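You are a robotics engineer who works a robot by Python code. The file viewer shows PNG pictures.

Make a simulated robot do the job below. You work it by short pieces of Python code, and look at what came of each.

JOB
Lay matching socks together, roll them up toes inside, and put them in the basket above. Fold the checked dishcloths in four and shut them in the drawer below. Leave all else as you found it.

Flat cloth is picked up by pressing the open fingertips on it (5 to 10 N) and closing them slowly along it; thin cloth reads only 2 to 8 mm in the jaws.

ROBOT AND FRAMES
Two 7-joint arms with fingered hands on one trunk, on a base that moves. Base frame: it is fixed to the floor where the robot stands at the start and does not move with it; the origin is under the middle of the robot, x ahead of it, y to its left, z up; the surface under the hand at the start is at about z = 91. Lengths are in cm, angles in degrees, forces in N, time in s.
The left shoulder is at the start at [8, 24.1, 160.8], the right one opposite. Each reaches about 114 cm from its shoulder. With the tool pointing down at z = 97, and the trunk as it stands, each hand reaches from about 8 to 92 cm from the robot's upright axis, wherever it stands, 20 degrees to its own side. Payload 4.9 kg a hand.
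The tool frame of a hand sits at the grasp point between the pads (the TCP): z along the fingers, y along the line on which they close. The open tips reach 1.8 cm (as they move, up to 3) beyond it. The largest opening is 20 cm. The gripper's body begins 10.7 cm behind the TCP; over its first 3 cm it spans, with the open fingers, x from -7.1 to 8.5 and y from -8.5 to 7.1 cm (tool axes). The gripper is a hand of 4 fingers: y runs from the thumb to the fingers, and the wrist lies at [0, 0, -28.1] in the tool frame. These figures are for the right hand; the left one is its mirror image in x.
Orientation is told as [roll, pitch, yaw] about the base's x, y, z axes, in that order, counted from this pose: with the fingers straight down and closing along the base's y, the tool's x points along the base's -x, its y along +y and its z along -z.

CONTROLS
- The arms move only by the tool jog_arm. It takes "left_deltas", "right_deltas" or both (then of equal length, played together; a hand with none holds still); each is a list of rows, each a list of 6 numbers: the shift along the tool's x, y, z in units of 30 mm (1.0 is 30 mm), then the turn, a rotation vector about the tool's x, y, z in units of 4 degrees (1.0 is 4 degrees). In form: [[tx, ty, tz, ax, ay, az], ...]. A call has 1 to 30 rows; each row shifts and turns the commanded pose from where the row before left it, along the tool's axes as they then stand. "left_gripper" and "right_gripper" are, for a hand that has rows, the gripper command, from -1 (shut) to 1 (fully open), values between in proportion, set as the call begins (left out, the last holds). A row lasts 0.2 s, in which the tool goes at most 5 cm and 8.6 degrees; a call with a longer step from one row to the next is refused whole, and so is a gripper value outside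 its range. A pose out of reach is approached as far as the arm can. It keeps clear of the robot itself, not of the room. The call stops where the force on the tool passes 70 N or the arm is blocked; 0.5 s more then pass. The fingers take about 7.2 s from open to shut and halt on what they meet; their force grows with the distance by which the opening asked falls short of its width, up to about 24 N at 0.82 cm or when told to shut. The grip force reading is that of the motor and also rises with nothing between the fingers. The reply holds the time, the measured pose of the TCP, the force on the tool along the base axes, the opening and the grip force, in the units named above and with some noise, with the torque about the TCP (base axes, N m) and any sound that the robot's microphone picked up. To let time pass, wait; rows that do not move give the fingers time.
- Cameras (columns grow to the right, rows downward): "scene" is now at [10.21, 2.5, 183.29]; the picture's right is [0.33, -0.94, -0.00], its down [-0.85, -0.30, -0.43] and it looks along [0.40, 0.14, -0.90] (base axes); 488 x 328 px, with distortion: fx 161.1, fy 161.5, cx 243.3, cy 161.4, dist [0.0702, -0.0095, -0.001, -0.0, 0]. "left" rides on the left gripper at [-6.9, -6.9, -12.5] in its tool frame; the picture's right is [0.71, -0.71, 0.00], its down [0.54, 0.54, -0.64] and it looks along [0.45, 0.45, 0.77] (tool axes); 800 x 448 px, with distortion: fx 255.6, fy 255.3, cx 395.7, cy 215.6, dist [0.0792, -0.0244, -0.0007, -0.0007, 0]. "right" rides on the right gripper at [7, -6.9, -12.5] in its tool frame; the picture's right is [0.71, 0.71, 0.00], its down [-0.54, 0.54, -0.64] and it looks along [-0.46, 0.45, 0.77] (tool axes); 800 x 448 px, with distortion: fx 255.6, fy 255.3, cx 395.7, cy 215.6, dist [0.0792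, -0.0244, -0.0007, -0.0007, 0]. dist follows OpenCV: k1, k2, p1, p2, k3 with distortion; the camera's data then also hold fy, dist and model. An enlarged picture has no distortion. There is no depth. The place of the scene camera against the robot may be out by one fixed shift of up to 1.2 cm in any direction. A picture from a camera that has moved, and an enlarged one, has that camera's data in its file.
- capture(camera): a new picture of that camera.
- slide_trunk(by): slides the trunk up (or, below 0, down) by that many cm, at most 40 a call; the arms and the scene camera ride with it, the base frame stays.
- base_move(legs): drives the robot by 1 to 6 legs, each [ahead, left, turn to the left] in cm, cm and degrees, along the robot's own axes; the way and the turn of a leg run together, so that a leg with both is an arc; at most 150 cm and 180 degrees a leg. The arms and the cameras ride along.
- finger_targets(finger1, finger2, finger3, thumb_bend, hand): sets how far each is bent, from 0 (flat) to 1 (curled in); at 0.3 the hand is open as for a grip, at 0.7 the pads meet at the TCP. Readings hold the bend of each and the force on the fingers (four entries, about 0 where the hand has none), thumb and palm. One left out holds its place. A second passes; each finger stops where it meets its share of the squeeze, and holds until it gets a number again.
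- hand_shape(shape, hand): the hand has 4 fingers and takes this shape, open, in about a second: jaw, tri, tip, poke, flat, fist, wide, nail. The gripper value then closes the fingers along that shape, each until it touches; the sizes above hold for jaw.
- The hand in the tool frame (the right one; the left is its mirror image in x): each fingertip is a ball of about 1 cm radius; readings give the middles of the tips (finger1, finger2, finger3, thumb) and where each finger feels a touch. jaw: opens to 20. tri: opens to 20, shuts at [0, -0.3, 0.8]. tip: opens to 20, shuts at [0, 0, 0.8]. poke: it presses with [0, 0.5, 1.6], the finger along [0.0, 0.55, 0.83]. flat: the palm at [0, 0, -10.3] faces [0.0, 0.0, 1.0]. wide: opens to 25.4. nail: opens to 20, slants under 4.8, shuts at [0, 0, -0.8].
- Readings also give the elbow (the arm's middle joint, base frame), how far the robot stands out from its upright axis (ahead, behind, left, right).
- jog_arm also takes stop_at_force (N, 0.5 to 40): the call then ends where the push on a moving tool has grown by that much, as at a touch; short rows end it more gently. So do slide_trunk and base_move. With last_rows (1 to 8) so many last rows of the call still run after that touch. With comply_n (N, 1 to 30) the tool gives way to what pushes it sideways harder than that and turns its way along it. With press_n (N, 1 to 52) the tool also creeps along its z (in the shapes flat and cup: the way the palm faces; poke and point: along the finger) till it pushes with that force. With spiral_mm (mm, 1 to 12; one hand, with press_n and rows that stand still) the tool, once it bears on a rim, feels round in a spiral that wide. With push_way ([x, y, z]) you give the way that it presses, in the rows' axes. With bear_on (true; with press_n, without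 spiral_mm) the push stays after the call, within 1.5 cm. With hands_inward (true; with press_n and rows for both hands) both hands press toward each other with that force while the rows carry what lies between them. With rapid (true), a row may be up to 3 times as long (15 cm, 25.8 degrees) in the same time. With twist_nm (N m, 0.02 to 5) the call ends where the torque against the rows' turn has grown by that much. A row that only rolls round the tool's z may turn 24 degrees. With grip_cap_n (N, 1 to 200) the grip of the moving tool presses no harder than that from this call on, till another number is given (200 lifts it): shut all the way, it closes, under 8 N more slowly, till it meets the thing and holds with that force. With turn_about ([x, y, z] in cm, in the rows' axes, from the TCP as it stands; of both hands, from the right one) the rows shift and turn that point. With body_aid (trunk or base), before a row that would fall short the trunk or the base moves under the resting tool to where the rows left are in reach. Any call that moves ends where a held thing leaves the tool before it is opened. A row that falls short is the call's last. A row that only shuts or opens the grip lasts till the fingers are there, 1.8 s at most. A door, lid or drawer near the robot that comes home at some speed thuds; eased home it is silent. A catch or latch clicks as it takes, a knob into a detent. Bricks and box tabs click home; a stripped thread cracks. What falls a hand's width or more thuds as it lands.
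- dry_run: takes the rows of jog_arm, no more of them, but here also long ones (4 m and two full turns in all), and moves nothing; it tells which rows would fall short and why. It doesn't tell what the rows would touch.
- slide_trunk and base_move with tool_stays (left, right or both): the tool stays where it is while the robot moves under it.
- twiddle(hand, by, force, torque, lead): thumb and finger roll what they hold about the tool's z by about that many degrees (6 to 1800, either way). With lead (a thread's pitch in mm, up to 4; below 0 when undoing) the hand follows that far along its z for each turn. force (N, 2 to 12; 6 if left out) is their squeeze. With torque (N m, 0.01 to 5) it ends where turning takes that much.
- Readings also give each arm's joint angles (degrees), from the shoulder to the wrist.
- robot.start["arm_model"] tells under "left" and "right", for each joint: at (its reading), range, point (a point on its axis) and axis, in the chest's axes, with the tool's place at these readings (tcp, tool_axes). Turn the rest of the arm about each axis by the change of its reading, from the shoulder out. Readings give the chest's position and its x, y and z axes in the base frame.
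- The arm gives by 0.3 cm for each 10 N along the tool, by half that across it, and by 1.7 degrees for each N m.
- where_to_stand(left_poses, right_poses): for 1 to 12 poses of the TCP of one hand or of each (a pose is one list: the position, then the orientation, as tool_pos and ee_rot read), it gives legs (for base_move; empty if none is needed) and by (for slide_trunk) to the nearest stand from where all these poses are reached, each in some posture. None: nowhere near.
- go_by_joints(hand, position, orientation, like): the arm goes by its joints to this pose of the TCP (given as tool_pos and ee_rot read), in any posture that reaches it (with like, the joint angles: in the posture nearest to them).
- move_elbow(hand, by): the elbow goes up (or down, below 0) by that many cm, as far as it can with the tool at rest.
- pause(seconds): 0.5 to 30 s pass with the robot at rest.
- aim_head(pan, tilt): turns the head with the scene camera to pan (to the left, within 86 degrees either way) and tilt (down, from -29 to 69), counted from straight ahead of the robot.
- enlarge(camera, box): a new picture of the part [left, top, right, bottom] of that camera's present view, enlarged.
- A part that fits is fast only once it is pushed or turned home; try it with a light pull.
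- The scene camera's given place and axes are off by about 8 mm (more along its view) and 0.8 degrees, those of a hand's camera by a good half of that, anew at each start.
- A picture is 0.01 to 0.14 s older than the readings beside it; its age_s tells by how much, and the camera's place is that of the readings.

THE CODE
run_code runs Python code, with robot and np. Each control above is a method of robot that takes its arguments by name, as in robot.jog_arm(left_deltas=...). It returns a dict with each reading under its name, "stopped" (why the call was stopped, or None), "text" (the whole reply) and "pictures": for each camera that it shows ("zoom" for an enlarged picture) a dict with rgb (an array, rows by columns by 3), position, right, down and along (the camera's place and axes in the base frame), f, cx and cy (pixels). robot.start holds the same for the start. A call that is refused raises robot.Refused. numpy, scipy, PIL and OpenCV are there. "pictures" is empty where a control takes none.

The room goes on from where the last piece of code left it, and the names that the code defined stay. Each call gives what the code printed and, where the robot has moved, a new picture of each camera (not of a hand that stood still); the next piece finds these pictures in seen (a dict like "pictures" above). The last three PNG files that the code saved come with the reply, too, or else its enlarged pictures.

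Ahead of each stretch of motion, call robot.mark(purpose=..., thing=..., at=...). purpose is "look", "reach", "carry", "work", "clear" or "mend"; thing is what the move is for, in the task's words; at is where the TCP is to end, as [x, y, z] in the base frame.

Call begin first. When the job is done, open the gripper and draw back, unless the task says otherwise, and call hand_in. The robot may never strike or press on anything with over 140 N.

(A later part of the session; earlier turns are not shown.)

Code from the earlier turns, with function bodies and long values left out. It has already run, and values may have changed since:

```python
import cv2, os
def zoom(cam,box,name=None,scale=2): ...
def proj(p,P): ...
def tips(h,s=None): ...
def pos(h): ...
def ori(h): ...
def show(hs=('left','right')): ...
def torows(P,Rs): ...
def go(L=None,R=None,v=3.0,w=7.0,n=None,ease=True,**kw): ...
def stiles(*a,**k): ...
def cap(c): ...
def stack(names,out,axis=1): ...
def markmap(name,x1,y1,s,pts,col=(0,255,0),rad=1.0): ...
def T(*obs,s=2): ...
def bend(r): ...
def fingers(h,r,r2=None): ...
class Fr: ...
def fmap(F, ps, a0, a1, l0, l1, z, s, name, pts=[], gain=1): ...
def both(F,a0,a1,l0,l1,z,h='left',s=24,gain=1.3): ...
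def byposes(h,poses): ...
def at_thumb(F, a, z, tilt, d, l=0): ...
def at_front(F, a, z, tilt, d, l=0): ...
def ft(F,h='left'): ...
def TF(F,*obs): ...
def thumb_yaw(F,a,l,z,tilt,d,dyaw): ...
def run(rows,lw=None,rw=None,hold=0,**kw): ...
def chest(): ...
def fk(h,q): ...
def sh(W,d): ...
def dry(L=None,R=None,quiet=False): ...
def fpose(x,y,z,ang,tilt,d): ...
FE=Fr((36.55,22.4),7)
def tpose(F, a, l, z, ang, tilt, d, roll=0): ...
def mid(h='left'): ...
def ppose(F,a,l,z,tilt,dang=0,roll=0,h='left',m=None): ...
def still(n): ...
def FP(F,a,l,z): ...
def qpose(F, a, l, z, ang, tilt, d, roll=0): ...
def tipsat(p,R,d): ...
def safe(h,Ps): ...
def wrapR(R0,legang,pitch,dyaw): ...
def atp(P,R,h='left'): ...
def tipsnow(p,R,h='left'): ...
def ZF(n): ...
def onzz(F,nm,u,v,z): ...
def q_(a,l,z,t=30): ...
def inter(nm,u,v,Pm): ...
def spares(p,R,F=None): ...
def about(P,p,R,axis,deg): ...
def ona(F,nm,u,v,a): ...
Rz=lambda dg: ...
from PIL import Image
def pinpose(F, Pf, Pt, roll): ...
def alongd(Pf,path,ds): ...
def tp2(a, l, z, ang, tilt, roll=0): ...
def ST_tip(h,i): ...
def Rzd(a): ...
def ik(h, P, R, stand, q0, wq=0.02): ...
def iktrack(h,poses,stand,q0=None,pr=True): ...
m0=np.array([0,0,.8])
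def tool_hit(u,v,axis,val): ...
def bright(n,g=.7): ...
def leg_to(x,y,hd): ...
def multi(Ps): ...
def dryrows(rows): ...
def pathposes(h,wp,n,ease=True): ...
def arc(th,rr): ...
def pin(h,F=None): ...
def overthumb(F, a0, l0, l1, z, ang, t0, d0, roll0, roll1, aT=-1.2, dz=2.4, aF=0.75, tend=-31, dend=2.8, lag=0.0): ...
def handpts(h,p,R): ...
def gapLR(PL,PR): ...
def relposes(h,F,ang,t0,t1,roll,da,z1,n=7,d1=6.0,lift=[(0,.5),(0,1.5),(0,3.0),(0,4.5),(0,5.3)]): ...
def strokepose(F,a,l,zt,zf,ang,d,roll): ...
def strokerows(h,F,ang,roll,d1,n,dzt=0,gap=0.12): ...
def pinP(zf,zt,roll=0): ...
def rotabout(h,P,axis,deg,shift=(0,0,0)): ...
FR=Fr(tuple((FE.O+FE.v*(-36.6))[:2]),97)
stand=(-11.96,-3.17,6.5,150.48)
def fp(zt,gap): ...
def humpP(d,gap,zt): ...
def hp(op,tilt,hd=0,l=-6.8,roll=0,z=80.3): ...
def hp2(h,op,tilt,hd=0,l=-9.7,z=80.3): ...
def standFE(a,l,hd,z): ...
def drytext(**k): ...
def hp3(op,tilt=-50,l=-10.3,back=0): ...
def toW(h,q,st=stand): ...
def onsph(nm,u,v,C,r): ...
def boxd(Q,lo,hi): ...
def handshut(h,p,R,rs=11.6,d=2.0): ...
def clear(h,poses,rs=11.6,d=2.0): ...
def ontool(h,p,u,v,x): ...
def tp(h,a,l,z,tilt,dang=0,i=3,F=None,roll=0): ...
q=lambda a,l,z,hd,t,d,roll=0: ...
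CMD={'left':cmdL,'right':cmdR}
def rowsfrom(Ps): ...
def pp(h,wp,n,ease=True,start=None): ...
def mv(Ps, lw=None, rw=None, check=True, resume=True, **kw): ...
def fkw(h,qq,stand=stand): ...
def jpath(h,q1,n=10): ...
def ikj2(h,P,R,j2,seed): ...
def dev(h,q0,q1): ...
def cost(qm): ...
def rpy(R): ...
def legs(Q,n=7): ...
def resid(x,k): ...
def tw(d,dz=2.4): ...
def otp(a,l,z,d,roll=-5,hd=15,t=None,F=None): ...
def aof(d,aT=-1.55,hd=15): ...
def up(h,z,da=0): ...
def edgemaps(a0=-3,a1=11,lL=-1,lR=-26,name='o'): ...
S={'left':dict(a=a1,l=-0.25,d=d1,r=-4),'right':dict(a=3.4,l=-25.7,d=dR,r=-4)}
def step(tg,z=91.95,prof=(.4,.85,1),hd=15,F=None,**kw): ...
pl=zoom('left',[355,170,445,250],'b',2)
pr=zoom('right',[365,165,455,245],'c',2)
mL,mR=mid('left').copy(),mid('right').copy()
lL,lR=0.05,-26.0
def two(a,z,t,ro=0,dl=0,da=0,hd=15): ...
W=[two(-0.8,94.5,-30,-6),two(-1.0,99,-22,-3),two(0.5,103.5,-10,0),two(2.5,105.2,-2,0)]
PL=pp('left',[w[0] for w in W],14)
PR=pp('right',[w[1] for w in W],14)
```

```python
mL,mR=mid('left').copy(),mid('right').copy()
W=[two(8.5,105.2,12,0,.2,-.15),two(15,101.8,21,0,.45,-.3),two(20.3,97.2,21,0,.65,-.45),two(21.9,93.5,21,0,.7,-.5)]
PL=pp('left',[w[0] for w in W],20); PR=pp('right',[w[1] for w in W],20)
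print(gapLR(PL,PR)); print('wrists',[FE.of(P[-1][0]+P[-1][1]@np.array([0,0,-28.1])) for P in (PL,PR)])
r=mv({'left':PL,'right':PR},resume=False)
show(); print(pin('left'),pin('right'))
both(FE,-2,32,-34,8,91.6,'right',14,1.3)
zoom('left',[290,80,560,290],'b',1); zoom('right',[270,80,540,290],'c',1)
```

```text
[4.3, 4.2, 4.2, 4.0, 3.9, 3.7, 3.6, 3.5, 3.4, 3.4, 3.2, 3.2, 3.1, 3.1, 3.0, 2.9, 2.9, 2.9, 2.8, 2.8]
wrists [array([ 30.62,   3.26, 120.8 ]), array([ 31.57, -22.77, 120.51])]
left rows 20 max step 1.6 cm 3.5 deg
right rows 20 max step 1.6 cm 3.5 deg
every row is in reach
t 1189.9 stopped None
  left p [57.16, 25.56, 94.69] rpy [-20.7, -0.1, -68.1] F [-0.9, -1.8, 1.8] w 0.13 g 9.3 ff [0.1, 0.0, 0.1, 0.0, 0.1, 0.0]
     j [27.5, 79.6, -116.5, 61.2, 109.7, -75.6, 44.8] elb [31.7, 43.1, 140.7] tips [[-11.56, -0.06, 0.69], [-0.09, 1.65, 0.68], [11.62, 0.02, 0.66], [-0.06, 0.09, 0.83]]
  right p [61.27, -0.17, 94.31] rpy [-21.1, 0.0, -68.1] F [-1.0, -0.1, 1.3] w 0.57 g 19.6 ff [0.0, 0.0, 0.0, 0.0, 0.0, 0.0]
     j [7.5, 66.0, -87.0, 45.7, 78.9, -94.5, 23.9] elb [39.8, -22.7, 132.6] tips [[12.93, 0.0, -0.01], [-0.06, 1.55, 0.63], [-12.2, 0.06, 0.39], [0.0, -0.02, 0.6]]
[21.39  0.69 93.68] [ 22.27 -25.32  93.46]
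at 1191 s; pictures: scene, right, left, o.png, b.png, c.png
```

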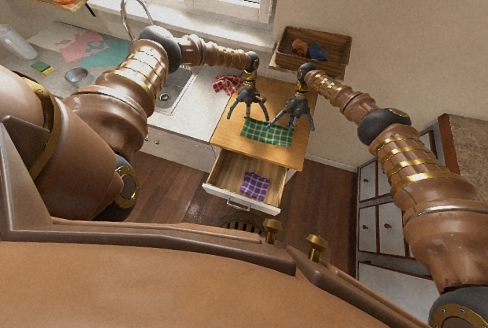

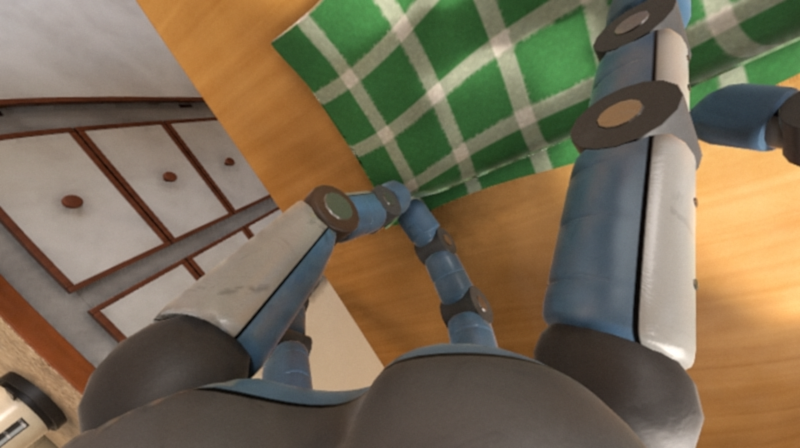

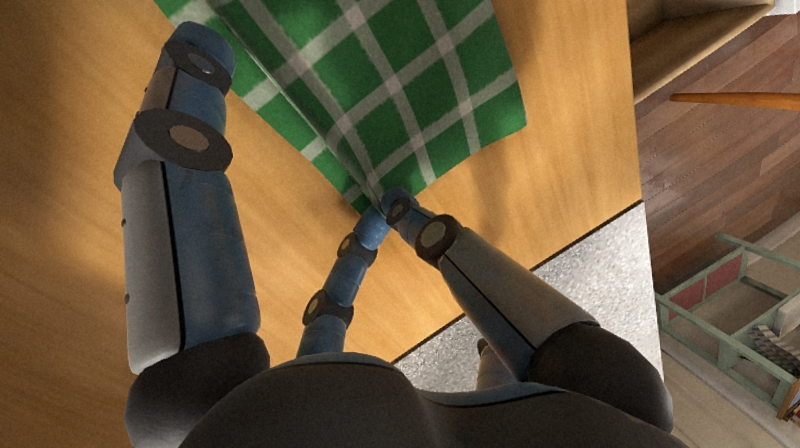

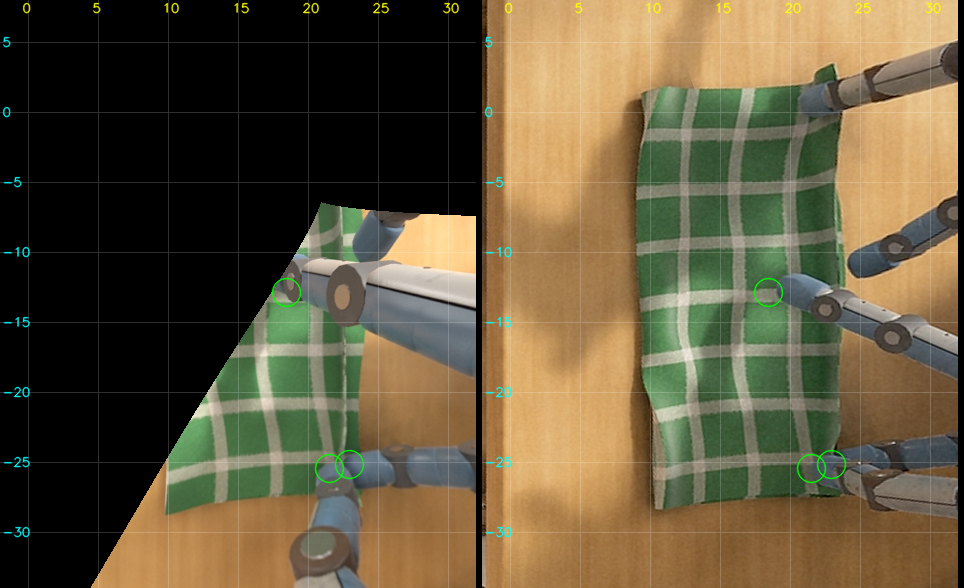

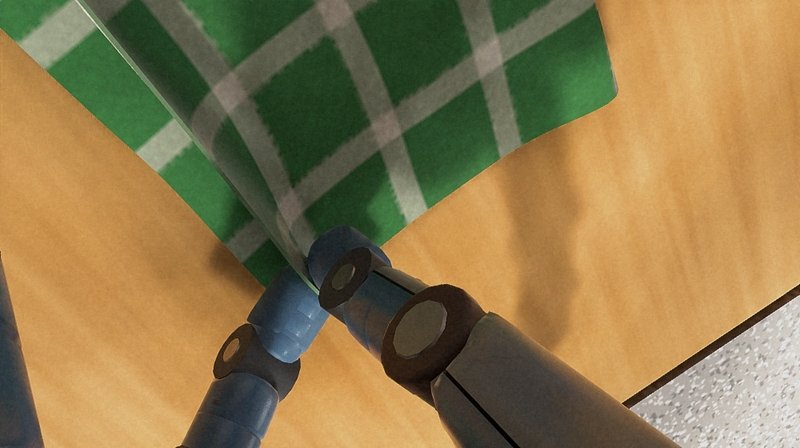

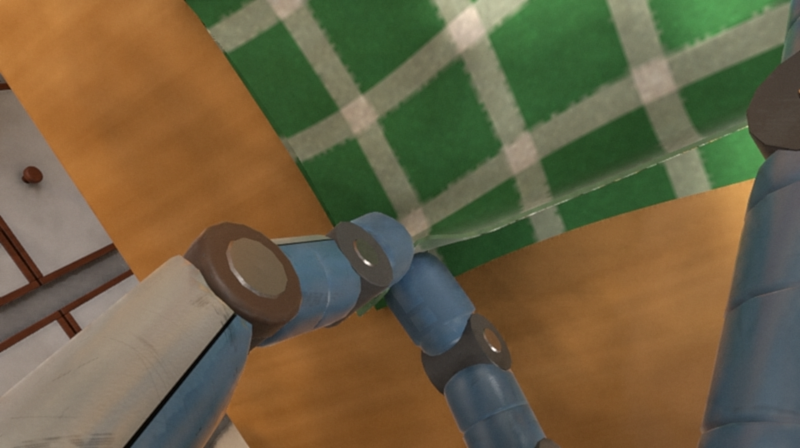

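```python
lift=[(0,.5),(-.2,1.5),(-.5,3.0),(-.8,4.2)]
PL=relposes('left',FE,22,21,5,0,0.3,93.15,n=7,d1=5.6,lift=lift); PR=relposes('right',FE,22,21,5,0,0.3,93.15,n=7,d1=5.6,lift=lift)
print(gapLR(PL,PR))
robot.mark(purpose='clear',thing='green checked dishcloth, folded in half',at=[float(x) for x in PR[-1][0]])
r=mv({'left':PL,'right':PR},lw=3.7,rw=3.7)
show(); ft(FE,'left'); ft(FE,'right')
both(FE,-2,32,-34,8,91.6,'right',14,1.3)
zoom('left',[240,60,560,300],'b',1); zoom('right',[240,60,560,300],'c',1)
```

```text
left F z [93.12, 92.98, 92.89, 92.86, 92.89, 92.83, 92.67]
right F z [93.01, 92.89, 92.82, 92.81, 92.86, 92.81, 92.67]
[3.0, 3.0, 3.1, 3.2, 3.3, 3.3, 3.3, 3.3, 3.3, 3.3, 3.3]
left rows 11 max step 1.5 cm 3.0 deg
right rows 11 max step 1.5 cm 3.0 deg
every row is in reach
t 1193.3 stopped None
  left p [59.03, 26.45, 97.98] rpy [-5.0, 0.2, -68.1] F [0.0, -1.7, 0.1] w 3.76 g 0.0 ff [0.0, 0.1, 0.0, 0.2, 0.1, 0.0]
     j [32.2, 88.1, -120.5, 79.1, 98.7, -62.1, 59.6] elb [30.5, 46.9, 147.0] tips [[-14.56, 0.04, -1.33], [0.03, 2.8, 0.83], [14.66, 0.1, -1.27], [0.02, -2.9, 0.82]]
  right p [63.05, 0.77, 97.99] rpy [-5.1, 0.0, -67.9] F [-0.6, 0.0, -0.1] w 3.7 g 0.1 ff [0.0, 0.1, 0.1, 0.0, 0.0, 0.0]
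     j [19.2, 67.8, -90.6, 69.7, 72.0, -85.8, 36.2] elb [40.1, -31.1, 133.7] tips [[14.49, 0.01, -1.07], [-0.04, 2.83, 0.81], [-14.59, 0.02, -1.27], [0.02, -2.85, 0.78]]
front,rear: [array([25.42,  2.01, 96.91]), array([19.94,  0.54, 97.42])]
front,rear: [array([ 26.33, -24.02,  96.93]), array([ 20.85, -25.44,  97.47])]
at 1193 s; pictures: scene, right, left, o.png, b.png, c.png
```

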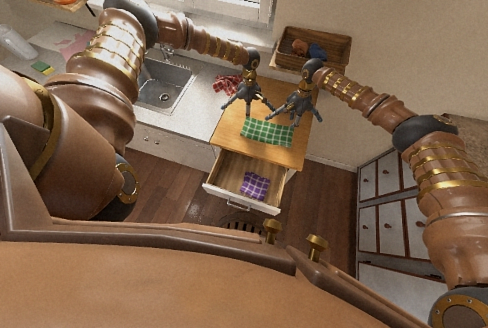

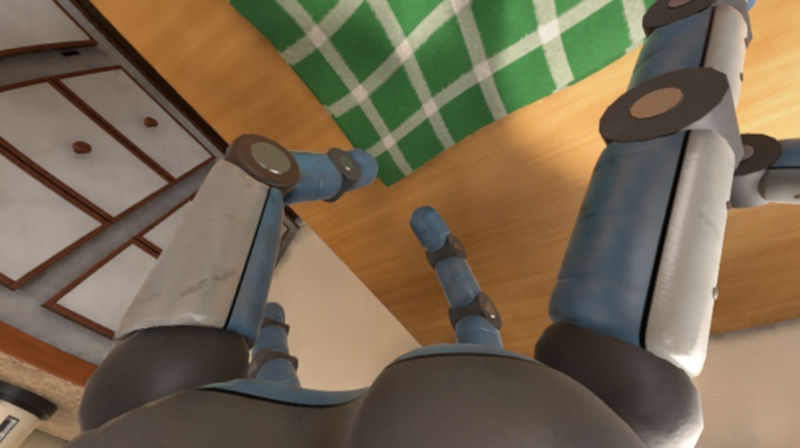

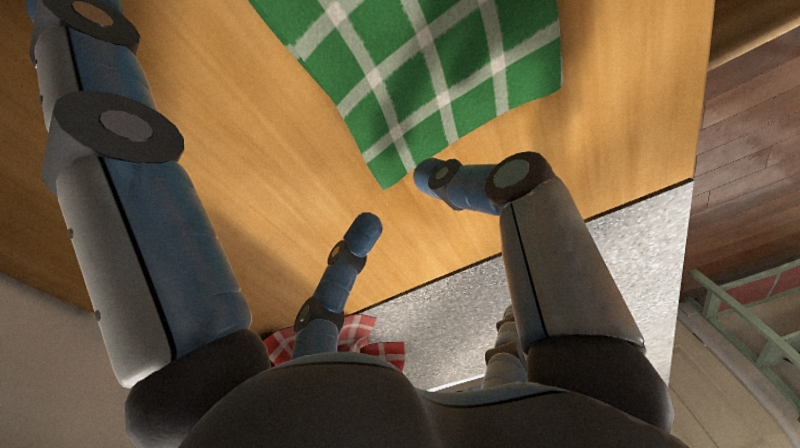

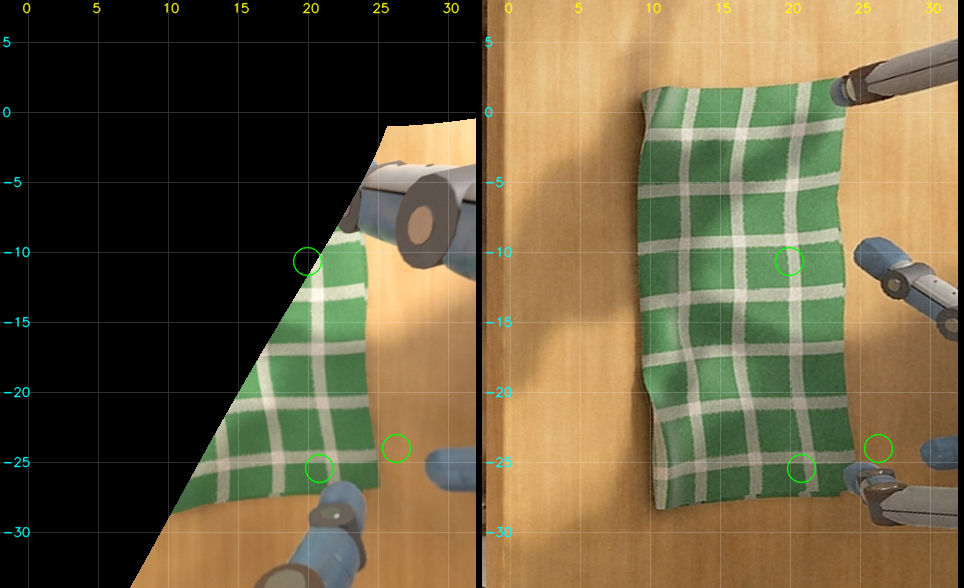

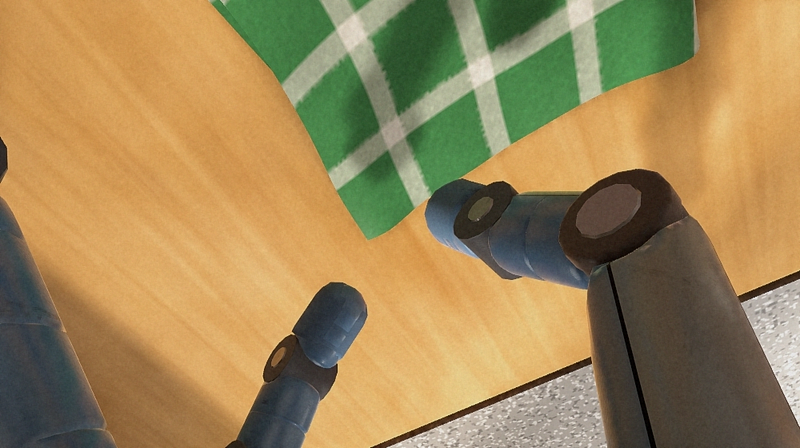

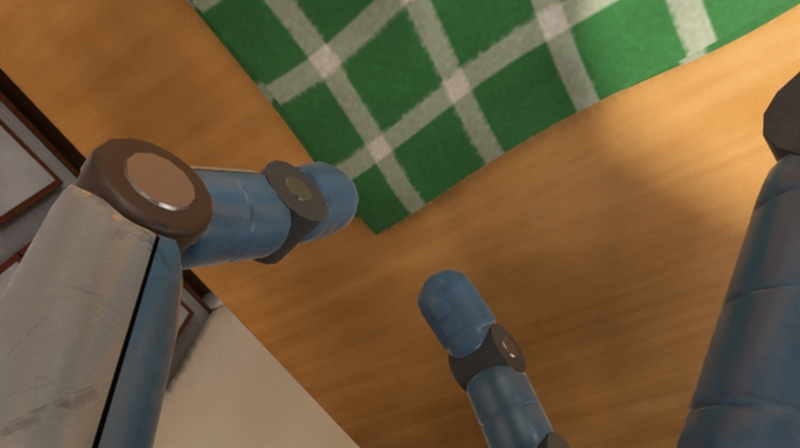

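```python
dR=5.7
HR=qpose(FR,12.9,-17.4,95.0,97,4,dR)
PR=pp('right',[qpose(FE,22.5,-23.3,97.6,7+50,4,dR),HR],16)
PL=pp('left',[q(32,11,99.5,5,3,5.7),q(38.0,19.3,98.5,-5,2,5.7)],16)
print(gapLR(PL,PR)); print('wrist',FE.of(PR[-1][0]+PR[-1][1]@np.array([0,0,-28.1])),FE.of(PL[-1][0]+PL[-1][1]@np.array([0,0,-28.1])))
iktrack('right',PR[3::4]+[qpose(FR,3.6,-17.4,92.1,97,-25,dR),qpose(FR,.4,-17.4,92.1,97,-40,2.3),ppose(FR,14,-17.4,104,8,0,0,'right',m0),ppose(FR,27,-17.4,94,25,0,0,'right',m0)],stand)
robot.mark(purpose='reach',thing='green checked dishcloth, end of the strip',at=[float(x) for x in HR[0]])
r=mv({'left':PL,'right':PR})
show(); ft(FR,'right'); ft(FE,'left')
fmap(FR,cap('right'),-3,24,-29,-5,91.5,26,'o',tips('right'),1.3)
fmap(FE,cap('left'),30,60,10,38,91.3,26,'p',tips('left'),1.3)
```

```text
[3.7, 4.9, 7.0, 9.6, 11.4, 12.7, 14.2, 15.9, 17.5, 19.1, 20.8, 22.6, 24.3, 25.8, 26.6, 26.9]
wrist [ 17.4  -24.53 124.03] [ 36.17  19.46 127.48]
[ 20.  71. -96.  72.  75. -83.  25.] 0.0 [ 41. -32. 135.]
[  22.   73. -100.   79.   76.  -81.    7.] 0.0 [ 41. -34. 137.]
[  24.   74. -104.   83.   74.  -79.  -13.] 0.0 [ 41. -35. 137.]
[  25.   73. -105.   86.   72.  -78.  -25.] 0.0 [ 41. -36. 136.]
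[ 50.  59. -99.  85.  80. -65. -57.] 0.01 [ 29. -50. 127.]
[ 56.  51. -92.  79.  91. -67. -75.] 0.0 [ 25. -50. 122.]
[  20.   79. -101.   88.   76.  -87.  -20.] 0.01 [ 43. -32. 141.]
[ -14.   73. -105.   48.   77.  -90.  -23.] 0.01 [ 37.  -8. 136.]
left rows 16 max step 1.8 cm 1.6 deg
right rows 16 max step 0.7 cm 5.9 deg
every row is in reach
t 1197.7 stopped None
  left p [69.11, 46.09, 99.45] rpy [-2.1, -0.1, -87.9] F [-1.1, -0.7, 0.2] w 3.76 g 0.1 ff [0.1, 0.0, 0.1, 0.1, 0.0, 0.1]
     j [31.0, 82.5, -114.8, 44.1, 103.3, -69.2, 7.6] elb [30.7, 45.7, 143.0] tips [[-14.56, 0.04, -1.33], [0.03, 2.8, 0.83], [14.66, 0.1, -1.27], [0.02, -2.9, 0.82]]
  right p [57.02, -1.7, 96.01] rpy [-4.1, 0.1, 6.9] F [0.1, -1.0, 0.3] w 3.7 g 0.0 ff [0.0, 0.0, 0.0, 0.0, 0.1, 0.0]
     j [26.3, 71.1, -103.0, 86.9, 69.3, -80.3, -25.1] elb [39.7, -36.5, 135.2] tips [[14.49, 0.01, -1.07], [-0.04, 2.83, 0.81], [-14.59, 0.02, -1.27], [0.02, -2.85, 0.78]]
front,rear: [array([ 12.95, -17.42,  95.  ]), array([  7.29, -17.35,  95.44])]
front,rear: [array([37.96, 19.34, 98.52]), array([32.29, 19.81, 98.74])]
at 1198 s; pictures: scene, right, left, o.png, p.png
```

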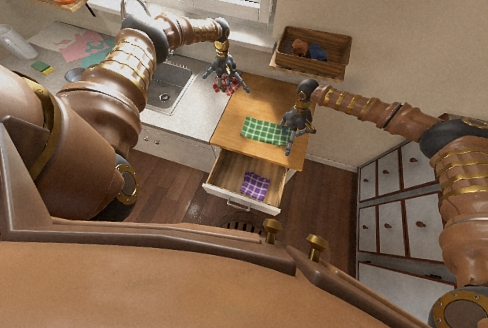

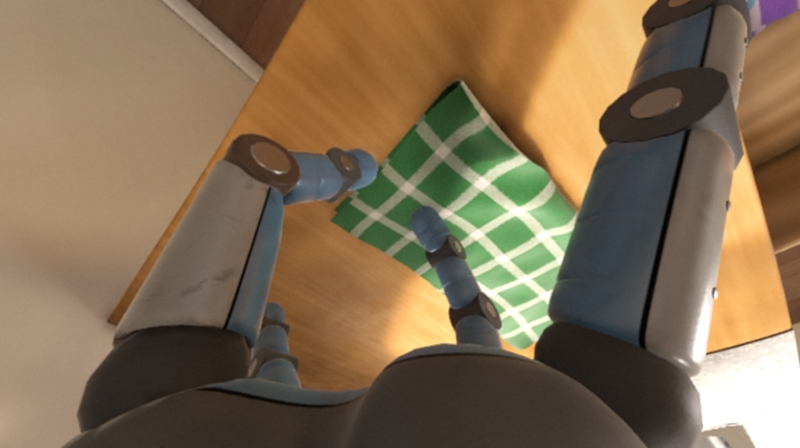

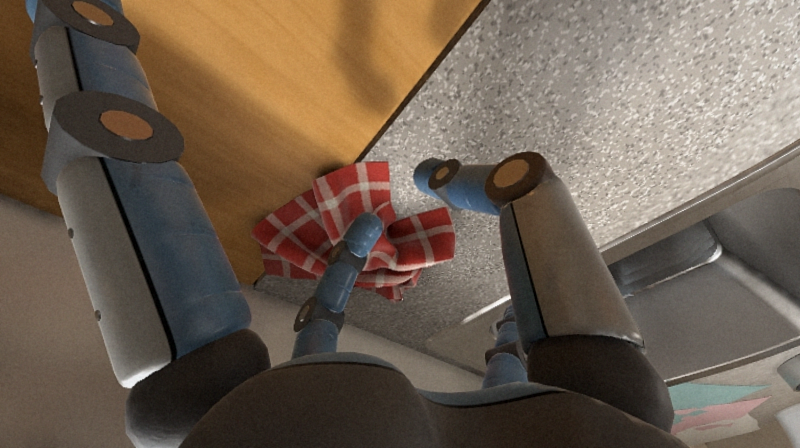

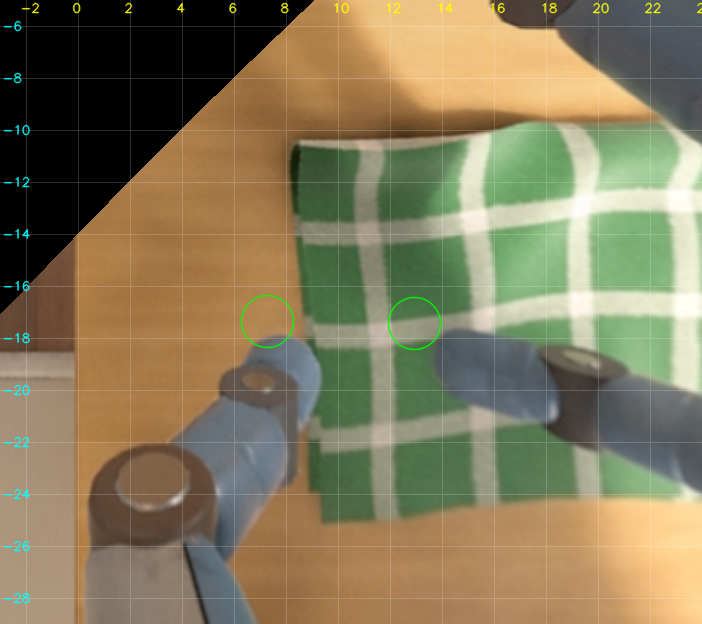

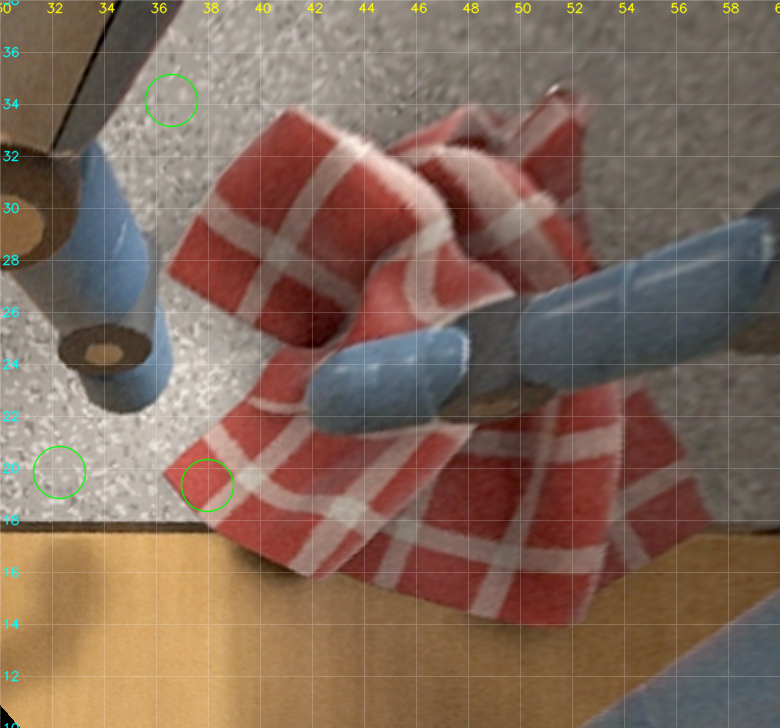

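```python
qr=lambda a,z,t,d=5.7,l=-17.4: qpose(FR,a,l,z,97,t,d)
PR=pp('right',[qr(12.9,92.7,4)],5)+[qr(12.9,92.35,4),qr(12.9,92.15,4),qr(12.85,92.1,4)]
PR+=pp('right',[qr(5.2,92.1,4),qr(4.45,92.1,1)],9,start=PR[-1])
PR+=[qr(a,z,t) for a,z,t in [(4.3,92.1,-2),(4.15,92.1,-6),(4.0,92.08,-11),(3.85,92.06,-16),(3.7,92.05,-21),(3.6,92.05,-24),(3.55,92.05,-25)]]
robot.mark(purpose='work',thing='draw the green strip to the table edge',at=[float(x) for x in PR[-1][0]])
r=mv({'right':PR},resume=False)
show(['right']); ft(FR,'right')
fmap(FR,cap('right'),-4,14,-27,-8,91.5,34,'o',tips('right'),1.3)
zoom('right',[290,100,510,280],'c',1)
```

```text
right rows 24 max step 1.4 cm 5.0 deg
every row is in reach
t 1203.0 stopped None
  right p [58.13, -11.19, 91.71] rpy [25.5, 0.0, 7.0] F [0.3, 0.9, 5.1] w 3.72 g 0.2 ff [0.0, 0.0, 0.0, 0.0, 0.0, 0.0]
     j [51.0, 60.3, -100.8, 85.7, 82.0, -63.0, -57.3] elb [29.1, -50.1, 127.6] tips [[14.49, 0.01, -1.07], [-0.03, 2.87, 0.94], [-14.59, 0.02, -1.27], [0.02, -2.85, 0.78]]
front,rear: [array([  3.63, -17.36,  92.1 ]), array([ -1.61, -17.31,  89.78])]
at 1203 s; pictures: scene, right, o.png, c.png
```

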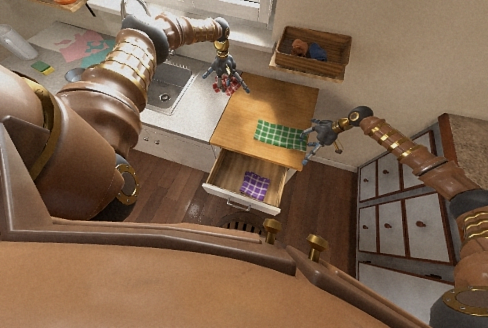

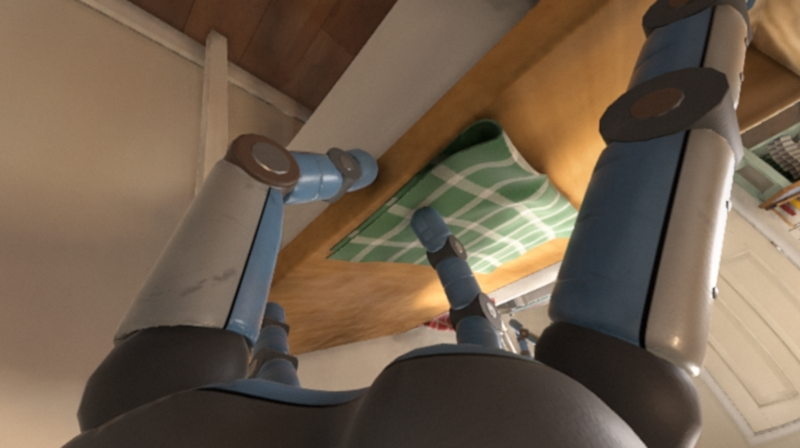

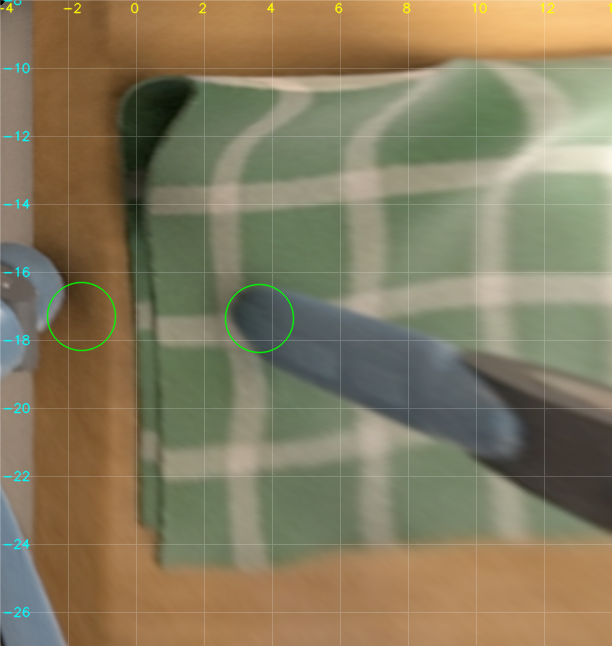

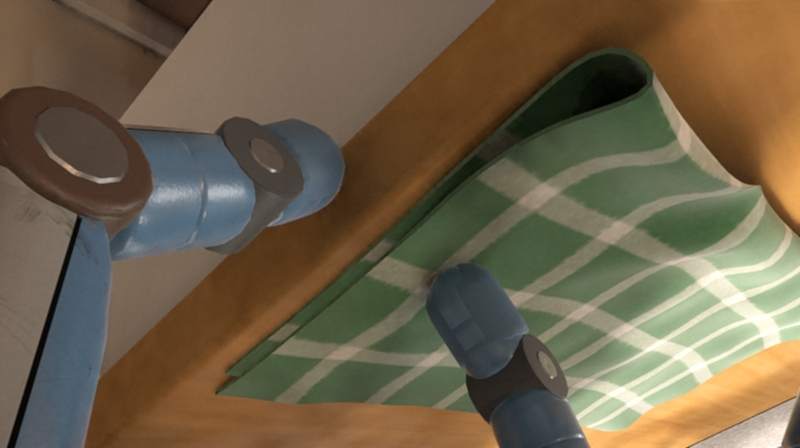

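```python
S['right']=dict(a=3.55,l=-17.4,d=5.7,r=0)
r=step({'right':(2.0,-17.4,4.6,0)},z=91.9,hd=0,F=FR,prof=(.3,.7,1),resume=False)
fmap(FR,cap('right'),-4,14,-27,-8,91.5,34,'o',tips('right'),1.3)
zoom('right',[290,100,510,280],'c',1)
```

```text
right rows 3 max step 0.4 cm 2.6 deg
right [1.0, 0.6, 8.0] g 6.3 1.14 -1.17 [0.1, 0.1, 0.0, 0.0, 0.0, 0.0] front,rear: [array([  0.63, -17.33,  92.19]), array([ -1.22, -17.4 ,  90.79])]
at 1205 s; pictures: scene, right, o.png, c.png
```

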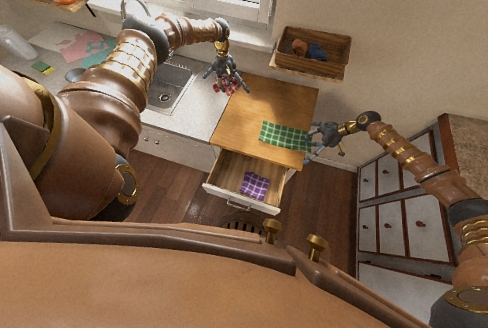

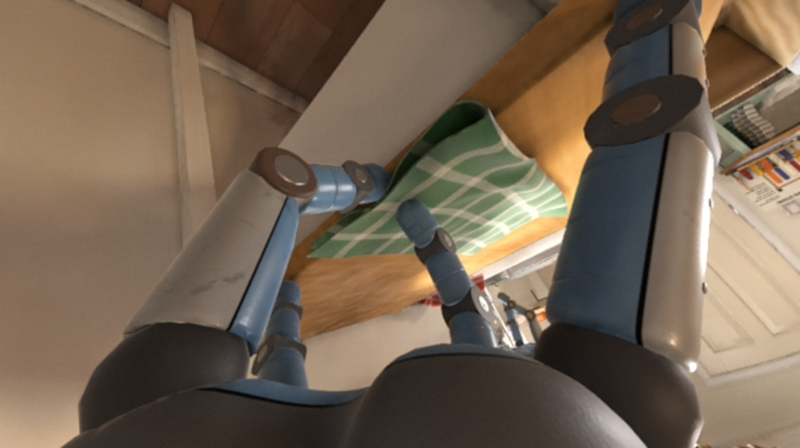

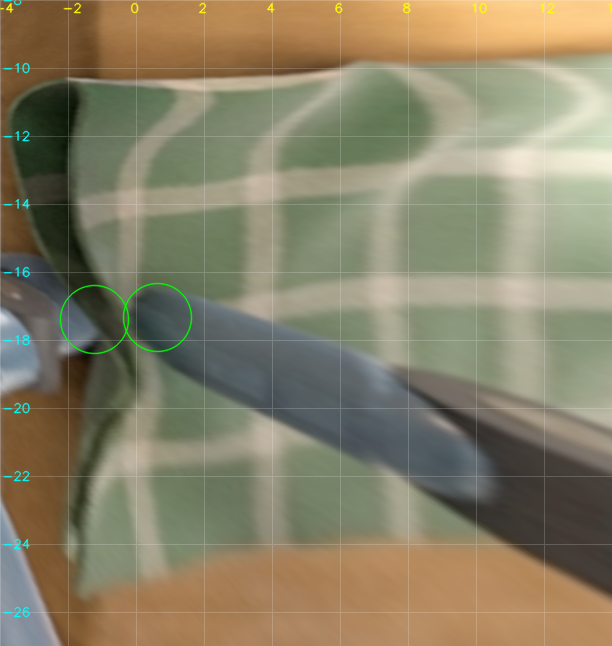

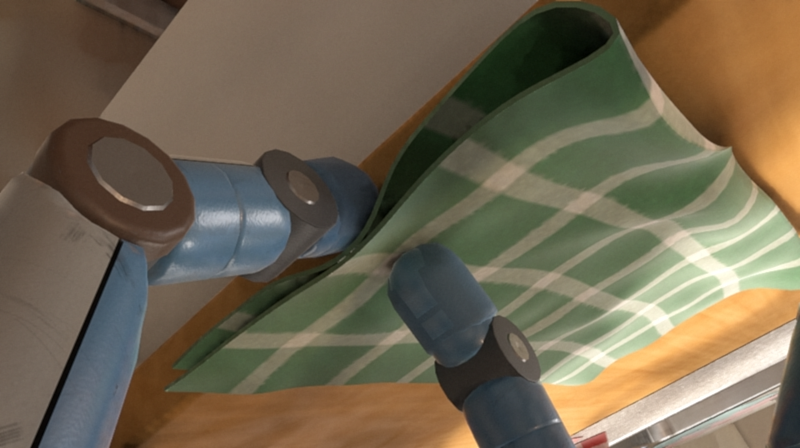

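```python
print(FR.of(CMD['right'][0]),FR.of(pos('right')))
P=lambda a,z,t: ppose(FR,a,-17.4,z,t,0,0,'right',m0)
print(FR.of(CMD['right'][0]+CMD['right'][1]@m0),pin('right',FR))
PR=[P(-0.1,91.0,-31.5),P(-0.25,91.35,-31.5),P(-0.35,91.7,-31),P(-0.4,92.0,-31),P(-0.4,92.3,-30),P(-0.4,92.5,-30)]+[P(-0.4,92.5,-30)]*3
robot.mark(purpose='reach',thing='green checked dishcloth: pinch the end of the strip',at=[float(x) for x in PR[-1][0]])
r=mv({'right':PR},rw=0,grip_cap_n=20,check=False,resume=False)
show(['right']); ft(FR,'right')
def depthpic(h,nm):
    box=[345,160,465,260] if h=='right' else [340,160,460,260]
    zoom(h,box,nm,2); bright(nm,.6)
    p=ZF(nm); im=np.array(Image.open(nm+'.png')); m=mid(h)
    for x in (-2,-1,0,1,2):
        for z in (0,-1,-2,-3):
            uv=proj(p,(pos(h)+ori(h)@(m+[x,0,z]))[None,None])[0,0]*2
            cv2.circle(im,(int(uv[0]),int(uv[1])),4,(255,0,0) if z==0 else (255,255,0),-1); cv2.putText(im,f'{x},{z}',(int(uv[0])+4,int(uv[1])),0,.5,(255,255,255),1)
    Image.fromarray(im).resize((1000,560),Image.LANCZOS).save(nm+'.png')
depthpic('right','c')
both(FE,2,32,-42,4,91.6,'right',14,1.3)
```

```text
[ -0.38 -17.4   91.38] [ -0.38 -17.38  91.67]
[  0.04 -17.4   90.7 ] [ -0.29 -17.36  91.49]
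right rows 9 max step 0.4 cm 1.0 deg
t 1207.8 stopped None
  right p [58.31, -12.62, 93.24] rpy [30.1, 0.2, 6.9] F [1.2, -0.9, -0.8] w 1.88 g 19.8 ff [0.0, 0.0, 0.1, 0.1, 0.1, 0.0]
     j [54.1, 59.5, -99.2, 85.4, 86.6, -63.5, -62.6] elb [27.6, -51.5, 127.3] tips [[11.61, -0.01, 0.6], [-0.04, 0.88, 0.09], [-11.47, 0.06, 0.69], [-0.04, -0.99, 0.3]]
front,rear: [array([ -0.  , -17.37,  93.6 ]), array([ -1.52, -17.37,  92.48])]
at 1211 s; pictures: scene, right, c.png, o.png
```

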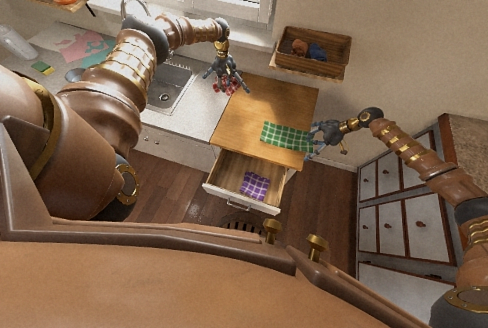

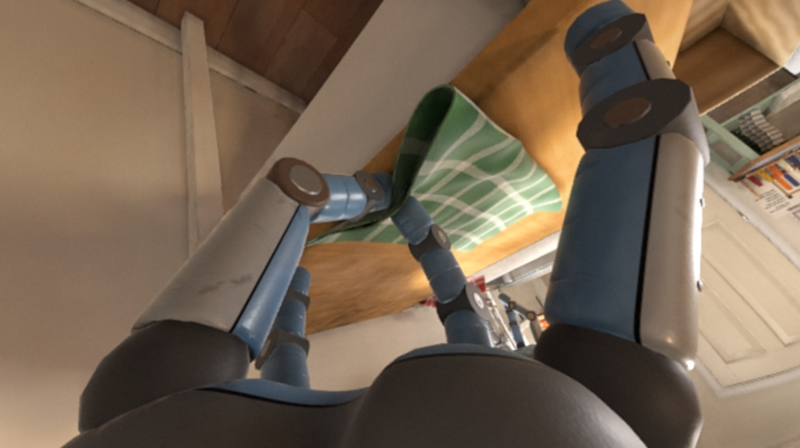

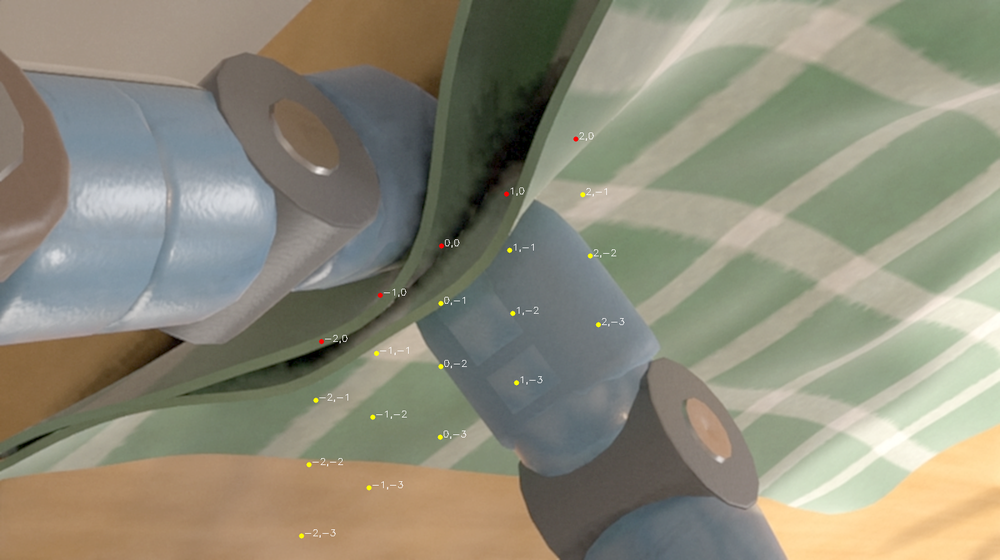

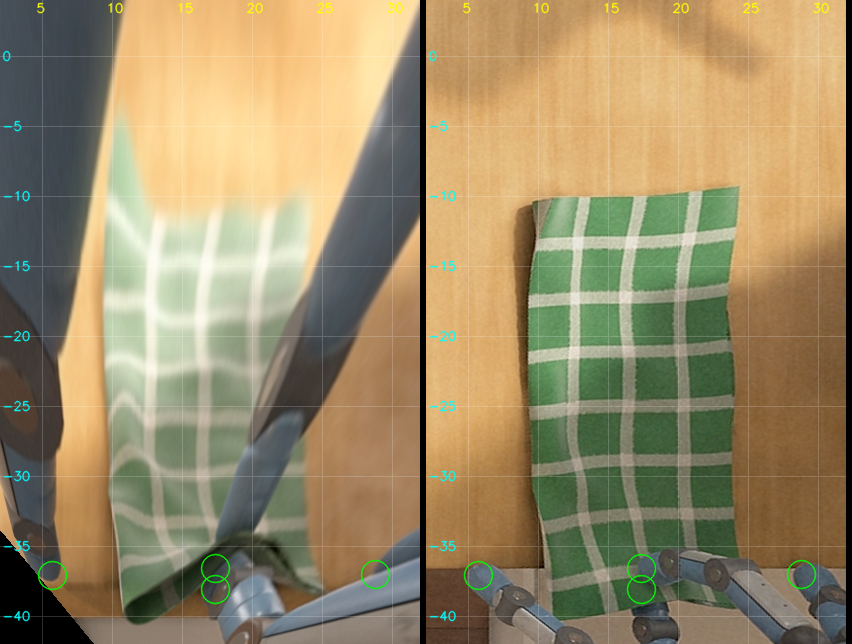

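```python
mR=mid('right').copy()
f2=lambda l,z,t,a=17.4: ppose(FR,l+36.6,-a,z,t,0,0,'right',mR)
W=[f2(-35.7,94.5,-27),f2(-30,99.7,-12,17.3),f2(-22,103.8,8,17.1),f2(-14.9,101.6,20,16.9),f2(-11.2,98,27,16.7),f2(-11.3,95.5,27,16.7)]
PR=pp('right',W,27)
print(min(gapLR([CMD['left']]*27,PR)))
robot.mark(purpose='work',thing='fold the green checked dishcloth in four',at=[float(x) for x in f2(-11.5,93.6,27,16.7)[0]])
r=mv({'right':PR},resume=False)
show(['right']); print(pin('right'))
both(FE,4,30,-30,-2,91.8,'right',20,1.3)
zoom('right',[250,60,560,290],'c',1); zoom('scene',[256,112,300,150],'a',2); bright('a',.75)
```

```text
10.7
right rows 27 max step 1.8 cm 3.5 deg
every row is in reach
t 1216.7 stopped None
  right p [54.36, 13.42, 95.72] rpy [-27.2, 0.1, 7.1] F [-0.9, 0.7, 1.4] w 1.6 g 20.0 ff [0.1, 0.0, 0.0, 0.0, 0.0, 0.1]
     j [-10.1, 73.5, -105.5, 55.4, 74.6, -93.5, -20.0] elb [38.5, -10.0, 136.8] tips [[11.61, -0.01, 0.6], [-0.07, 0.77, 0.16], [-11.47, 0.06, 0.69], [0.05, -1.09, 0.51]]
[ 16.59 -11.38  95.5 ]
at 1217 s; pictures: scene, right, o.png, c.png, a.png
```

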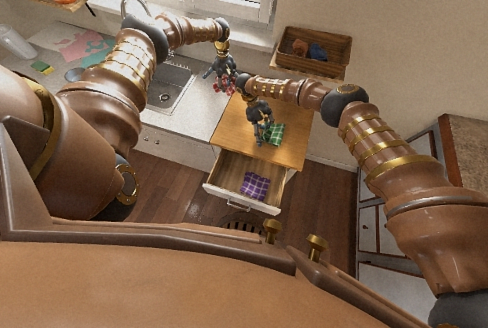

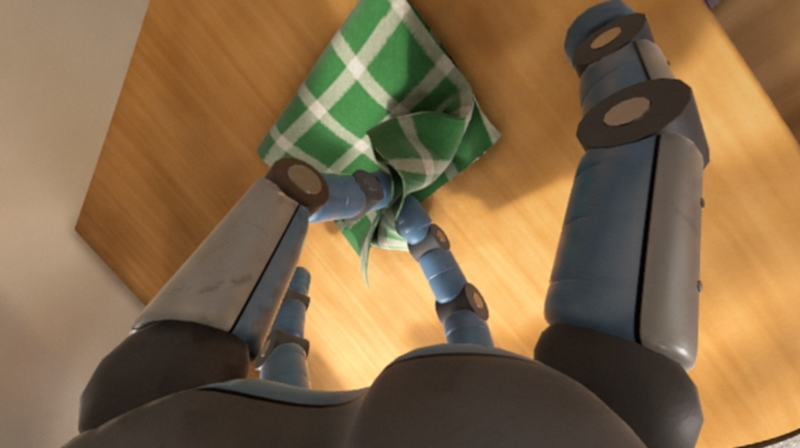

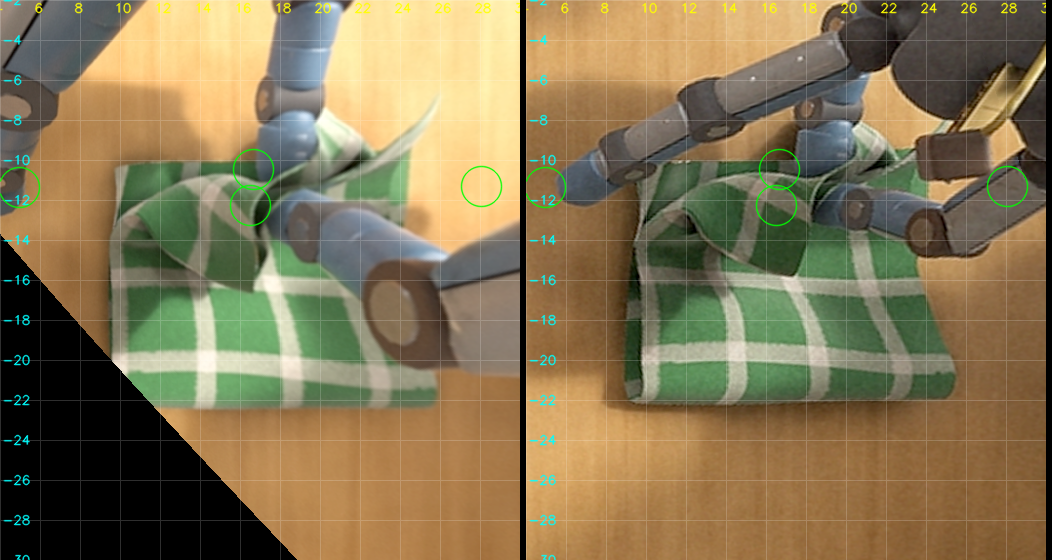

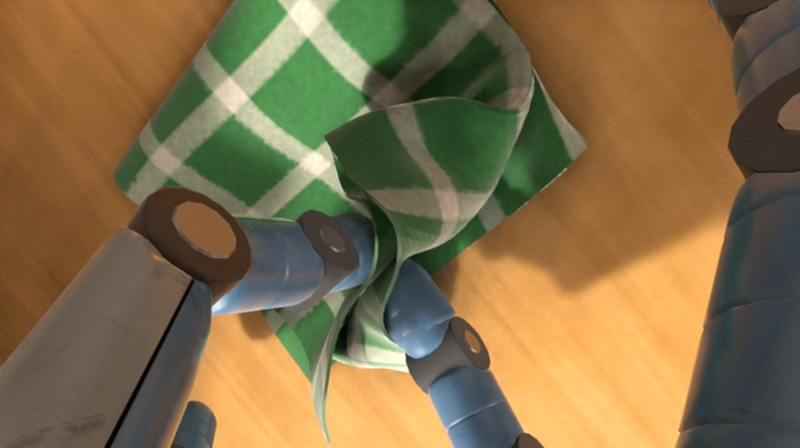

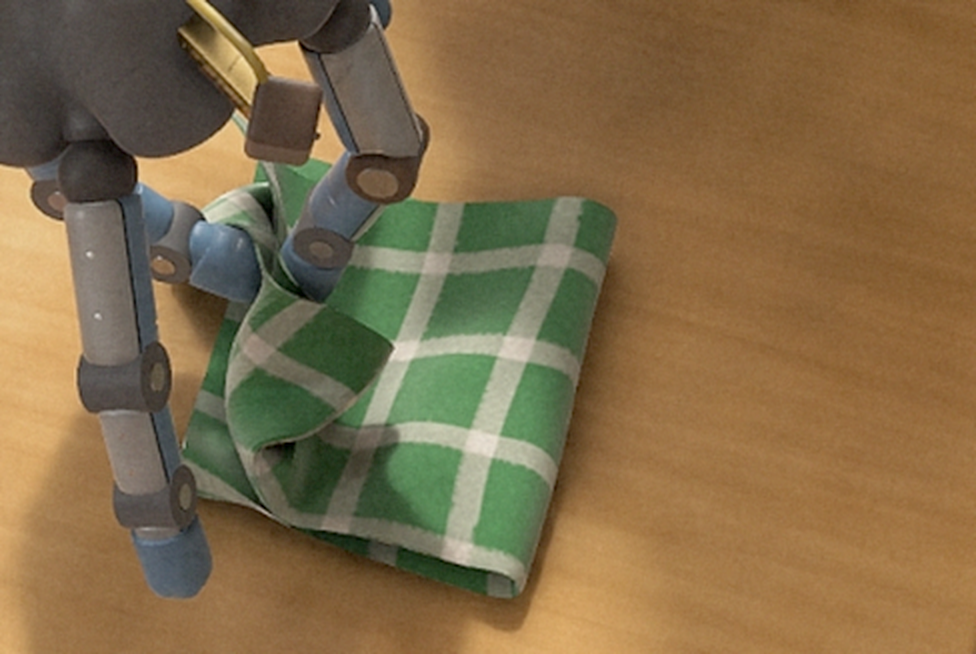

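```python
zoom('right',[290,70,500,290],'c',2); bright('c',.8)
zoom('scene',[260,118,288,146],'a',2); bright('a',.7)
zoom('left',[0,0,400,224],'b',2); bright('b',.8)
```

```text
at 1217 s; pictures: c.png, a.png, b.png
```

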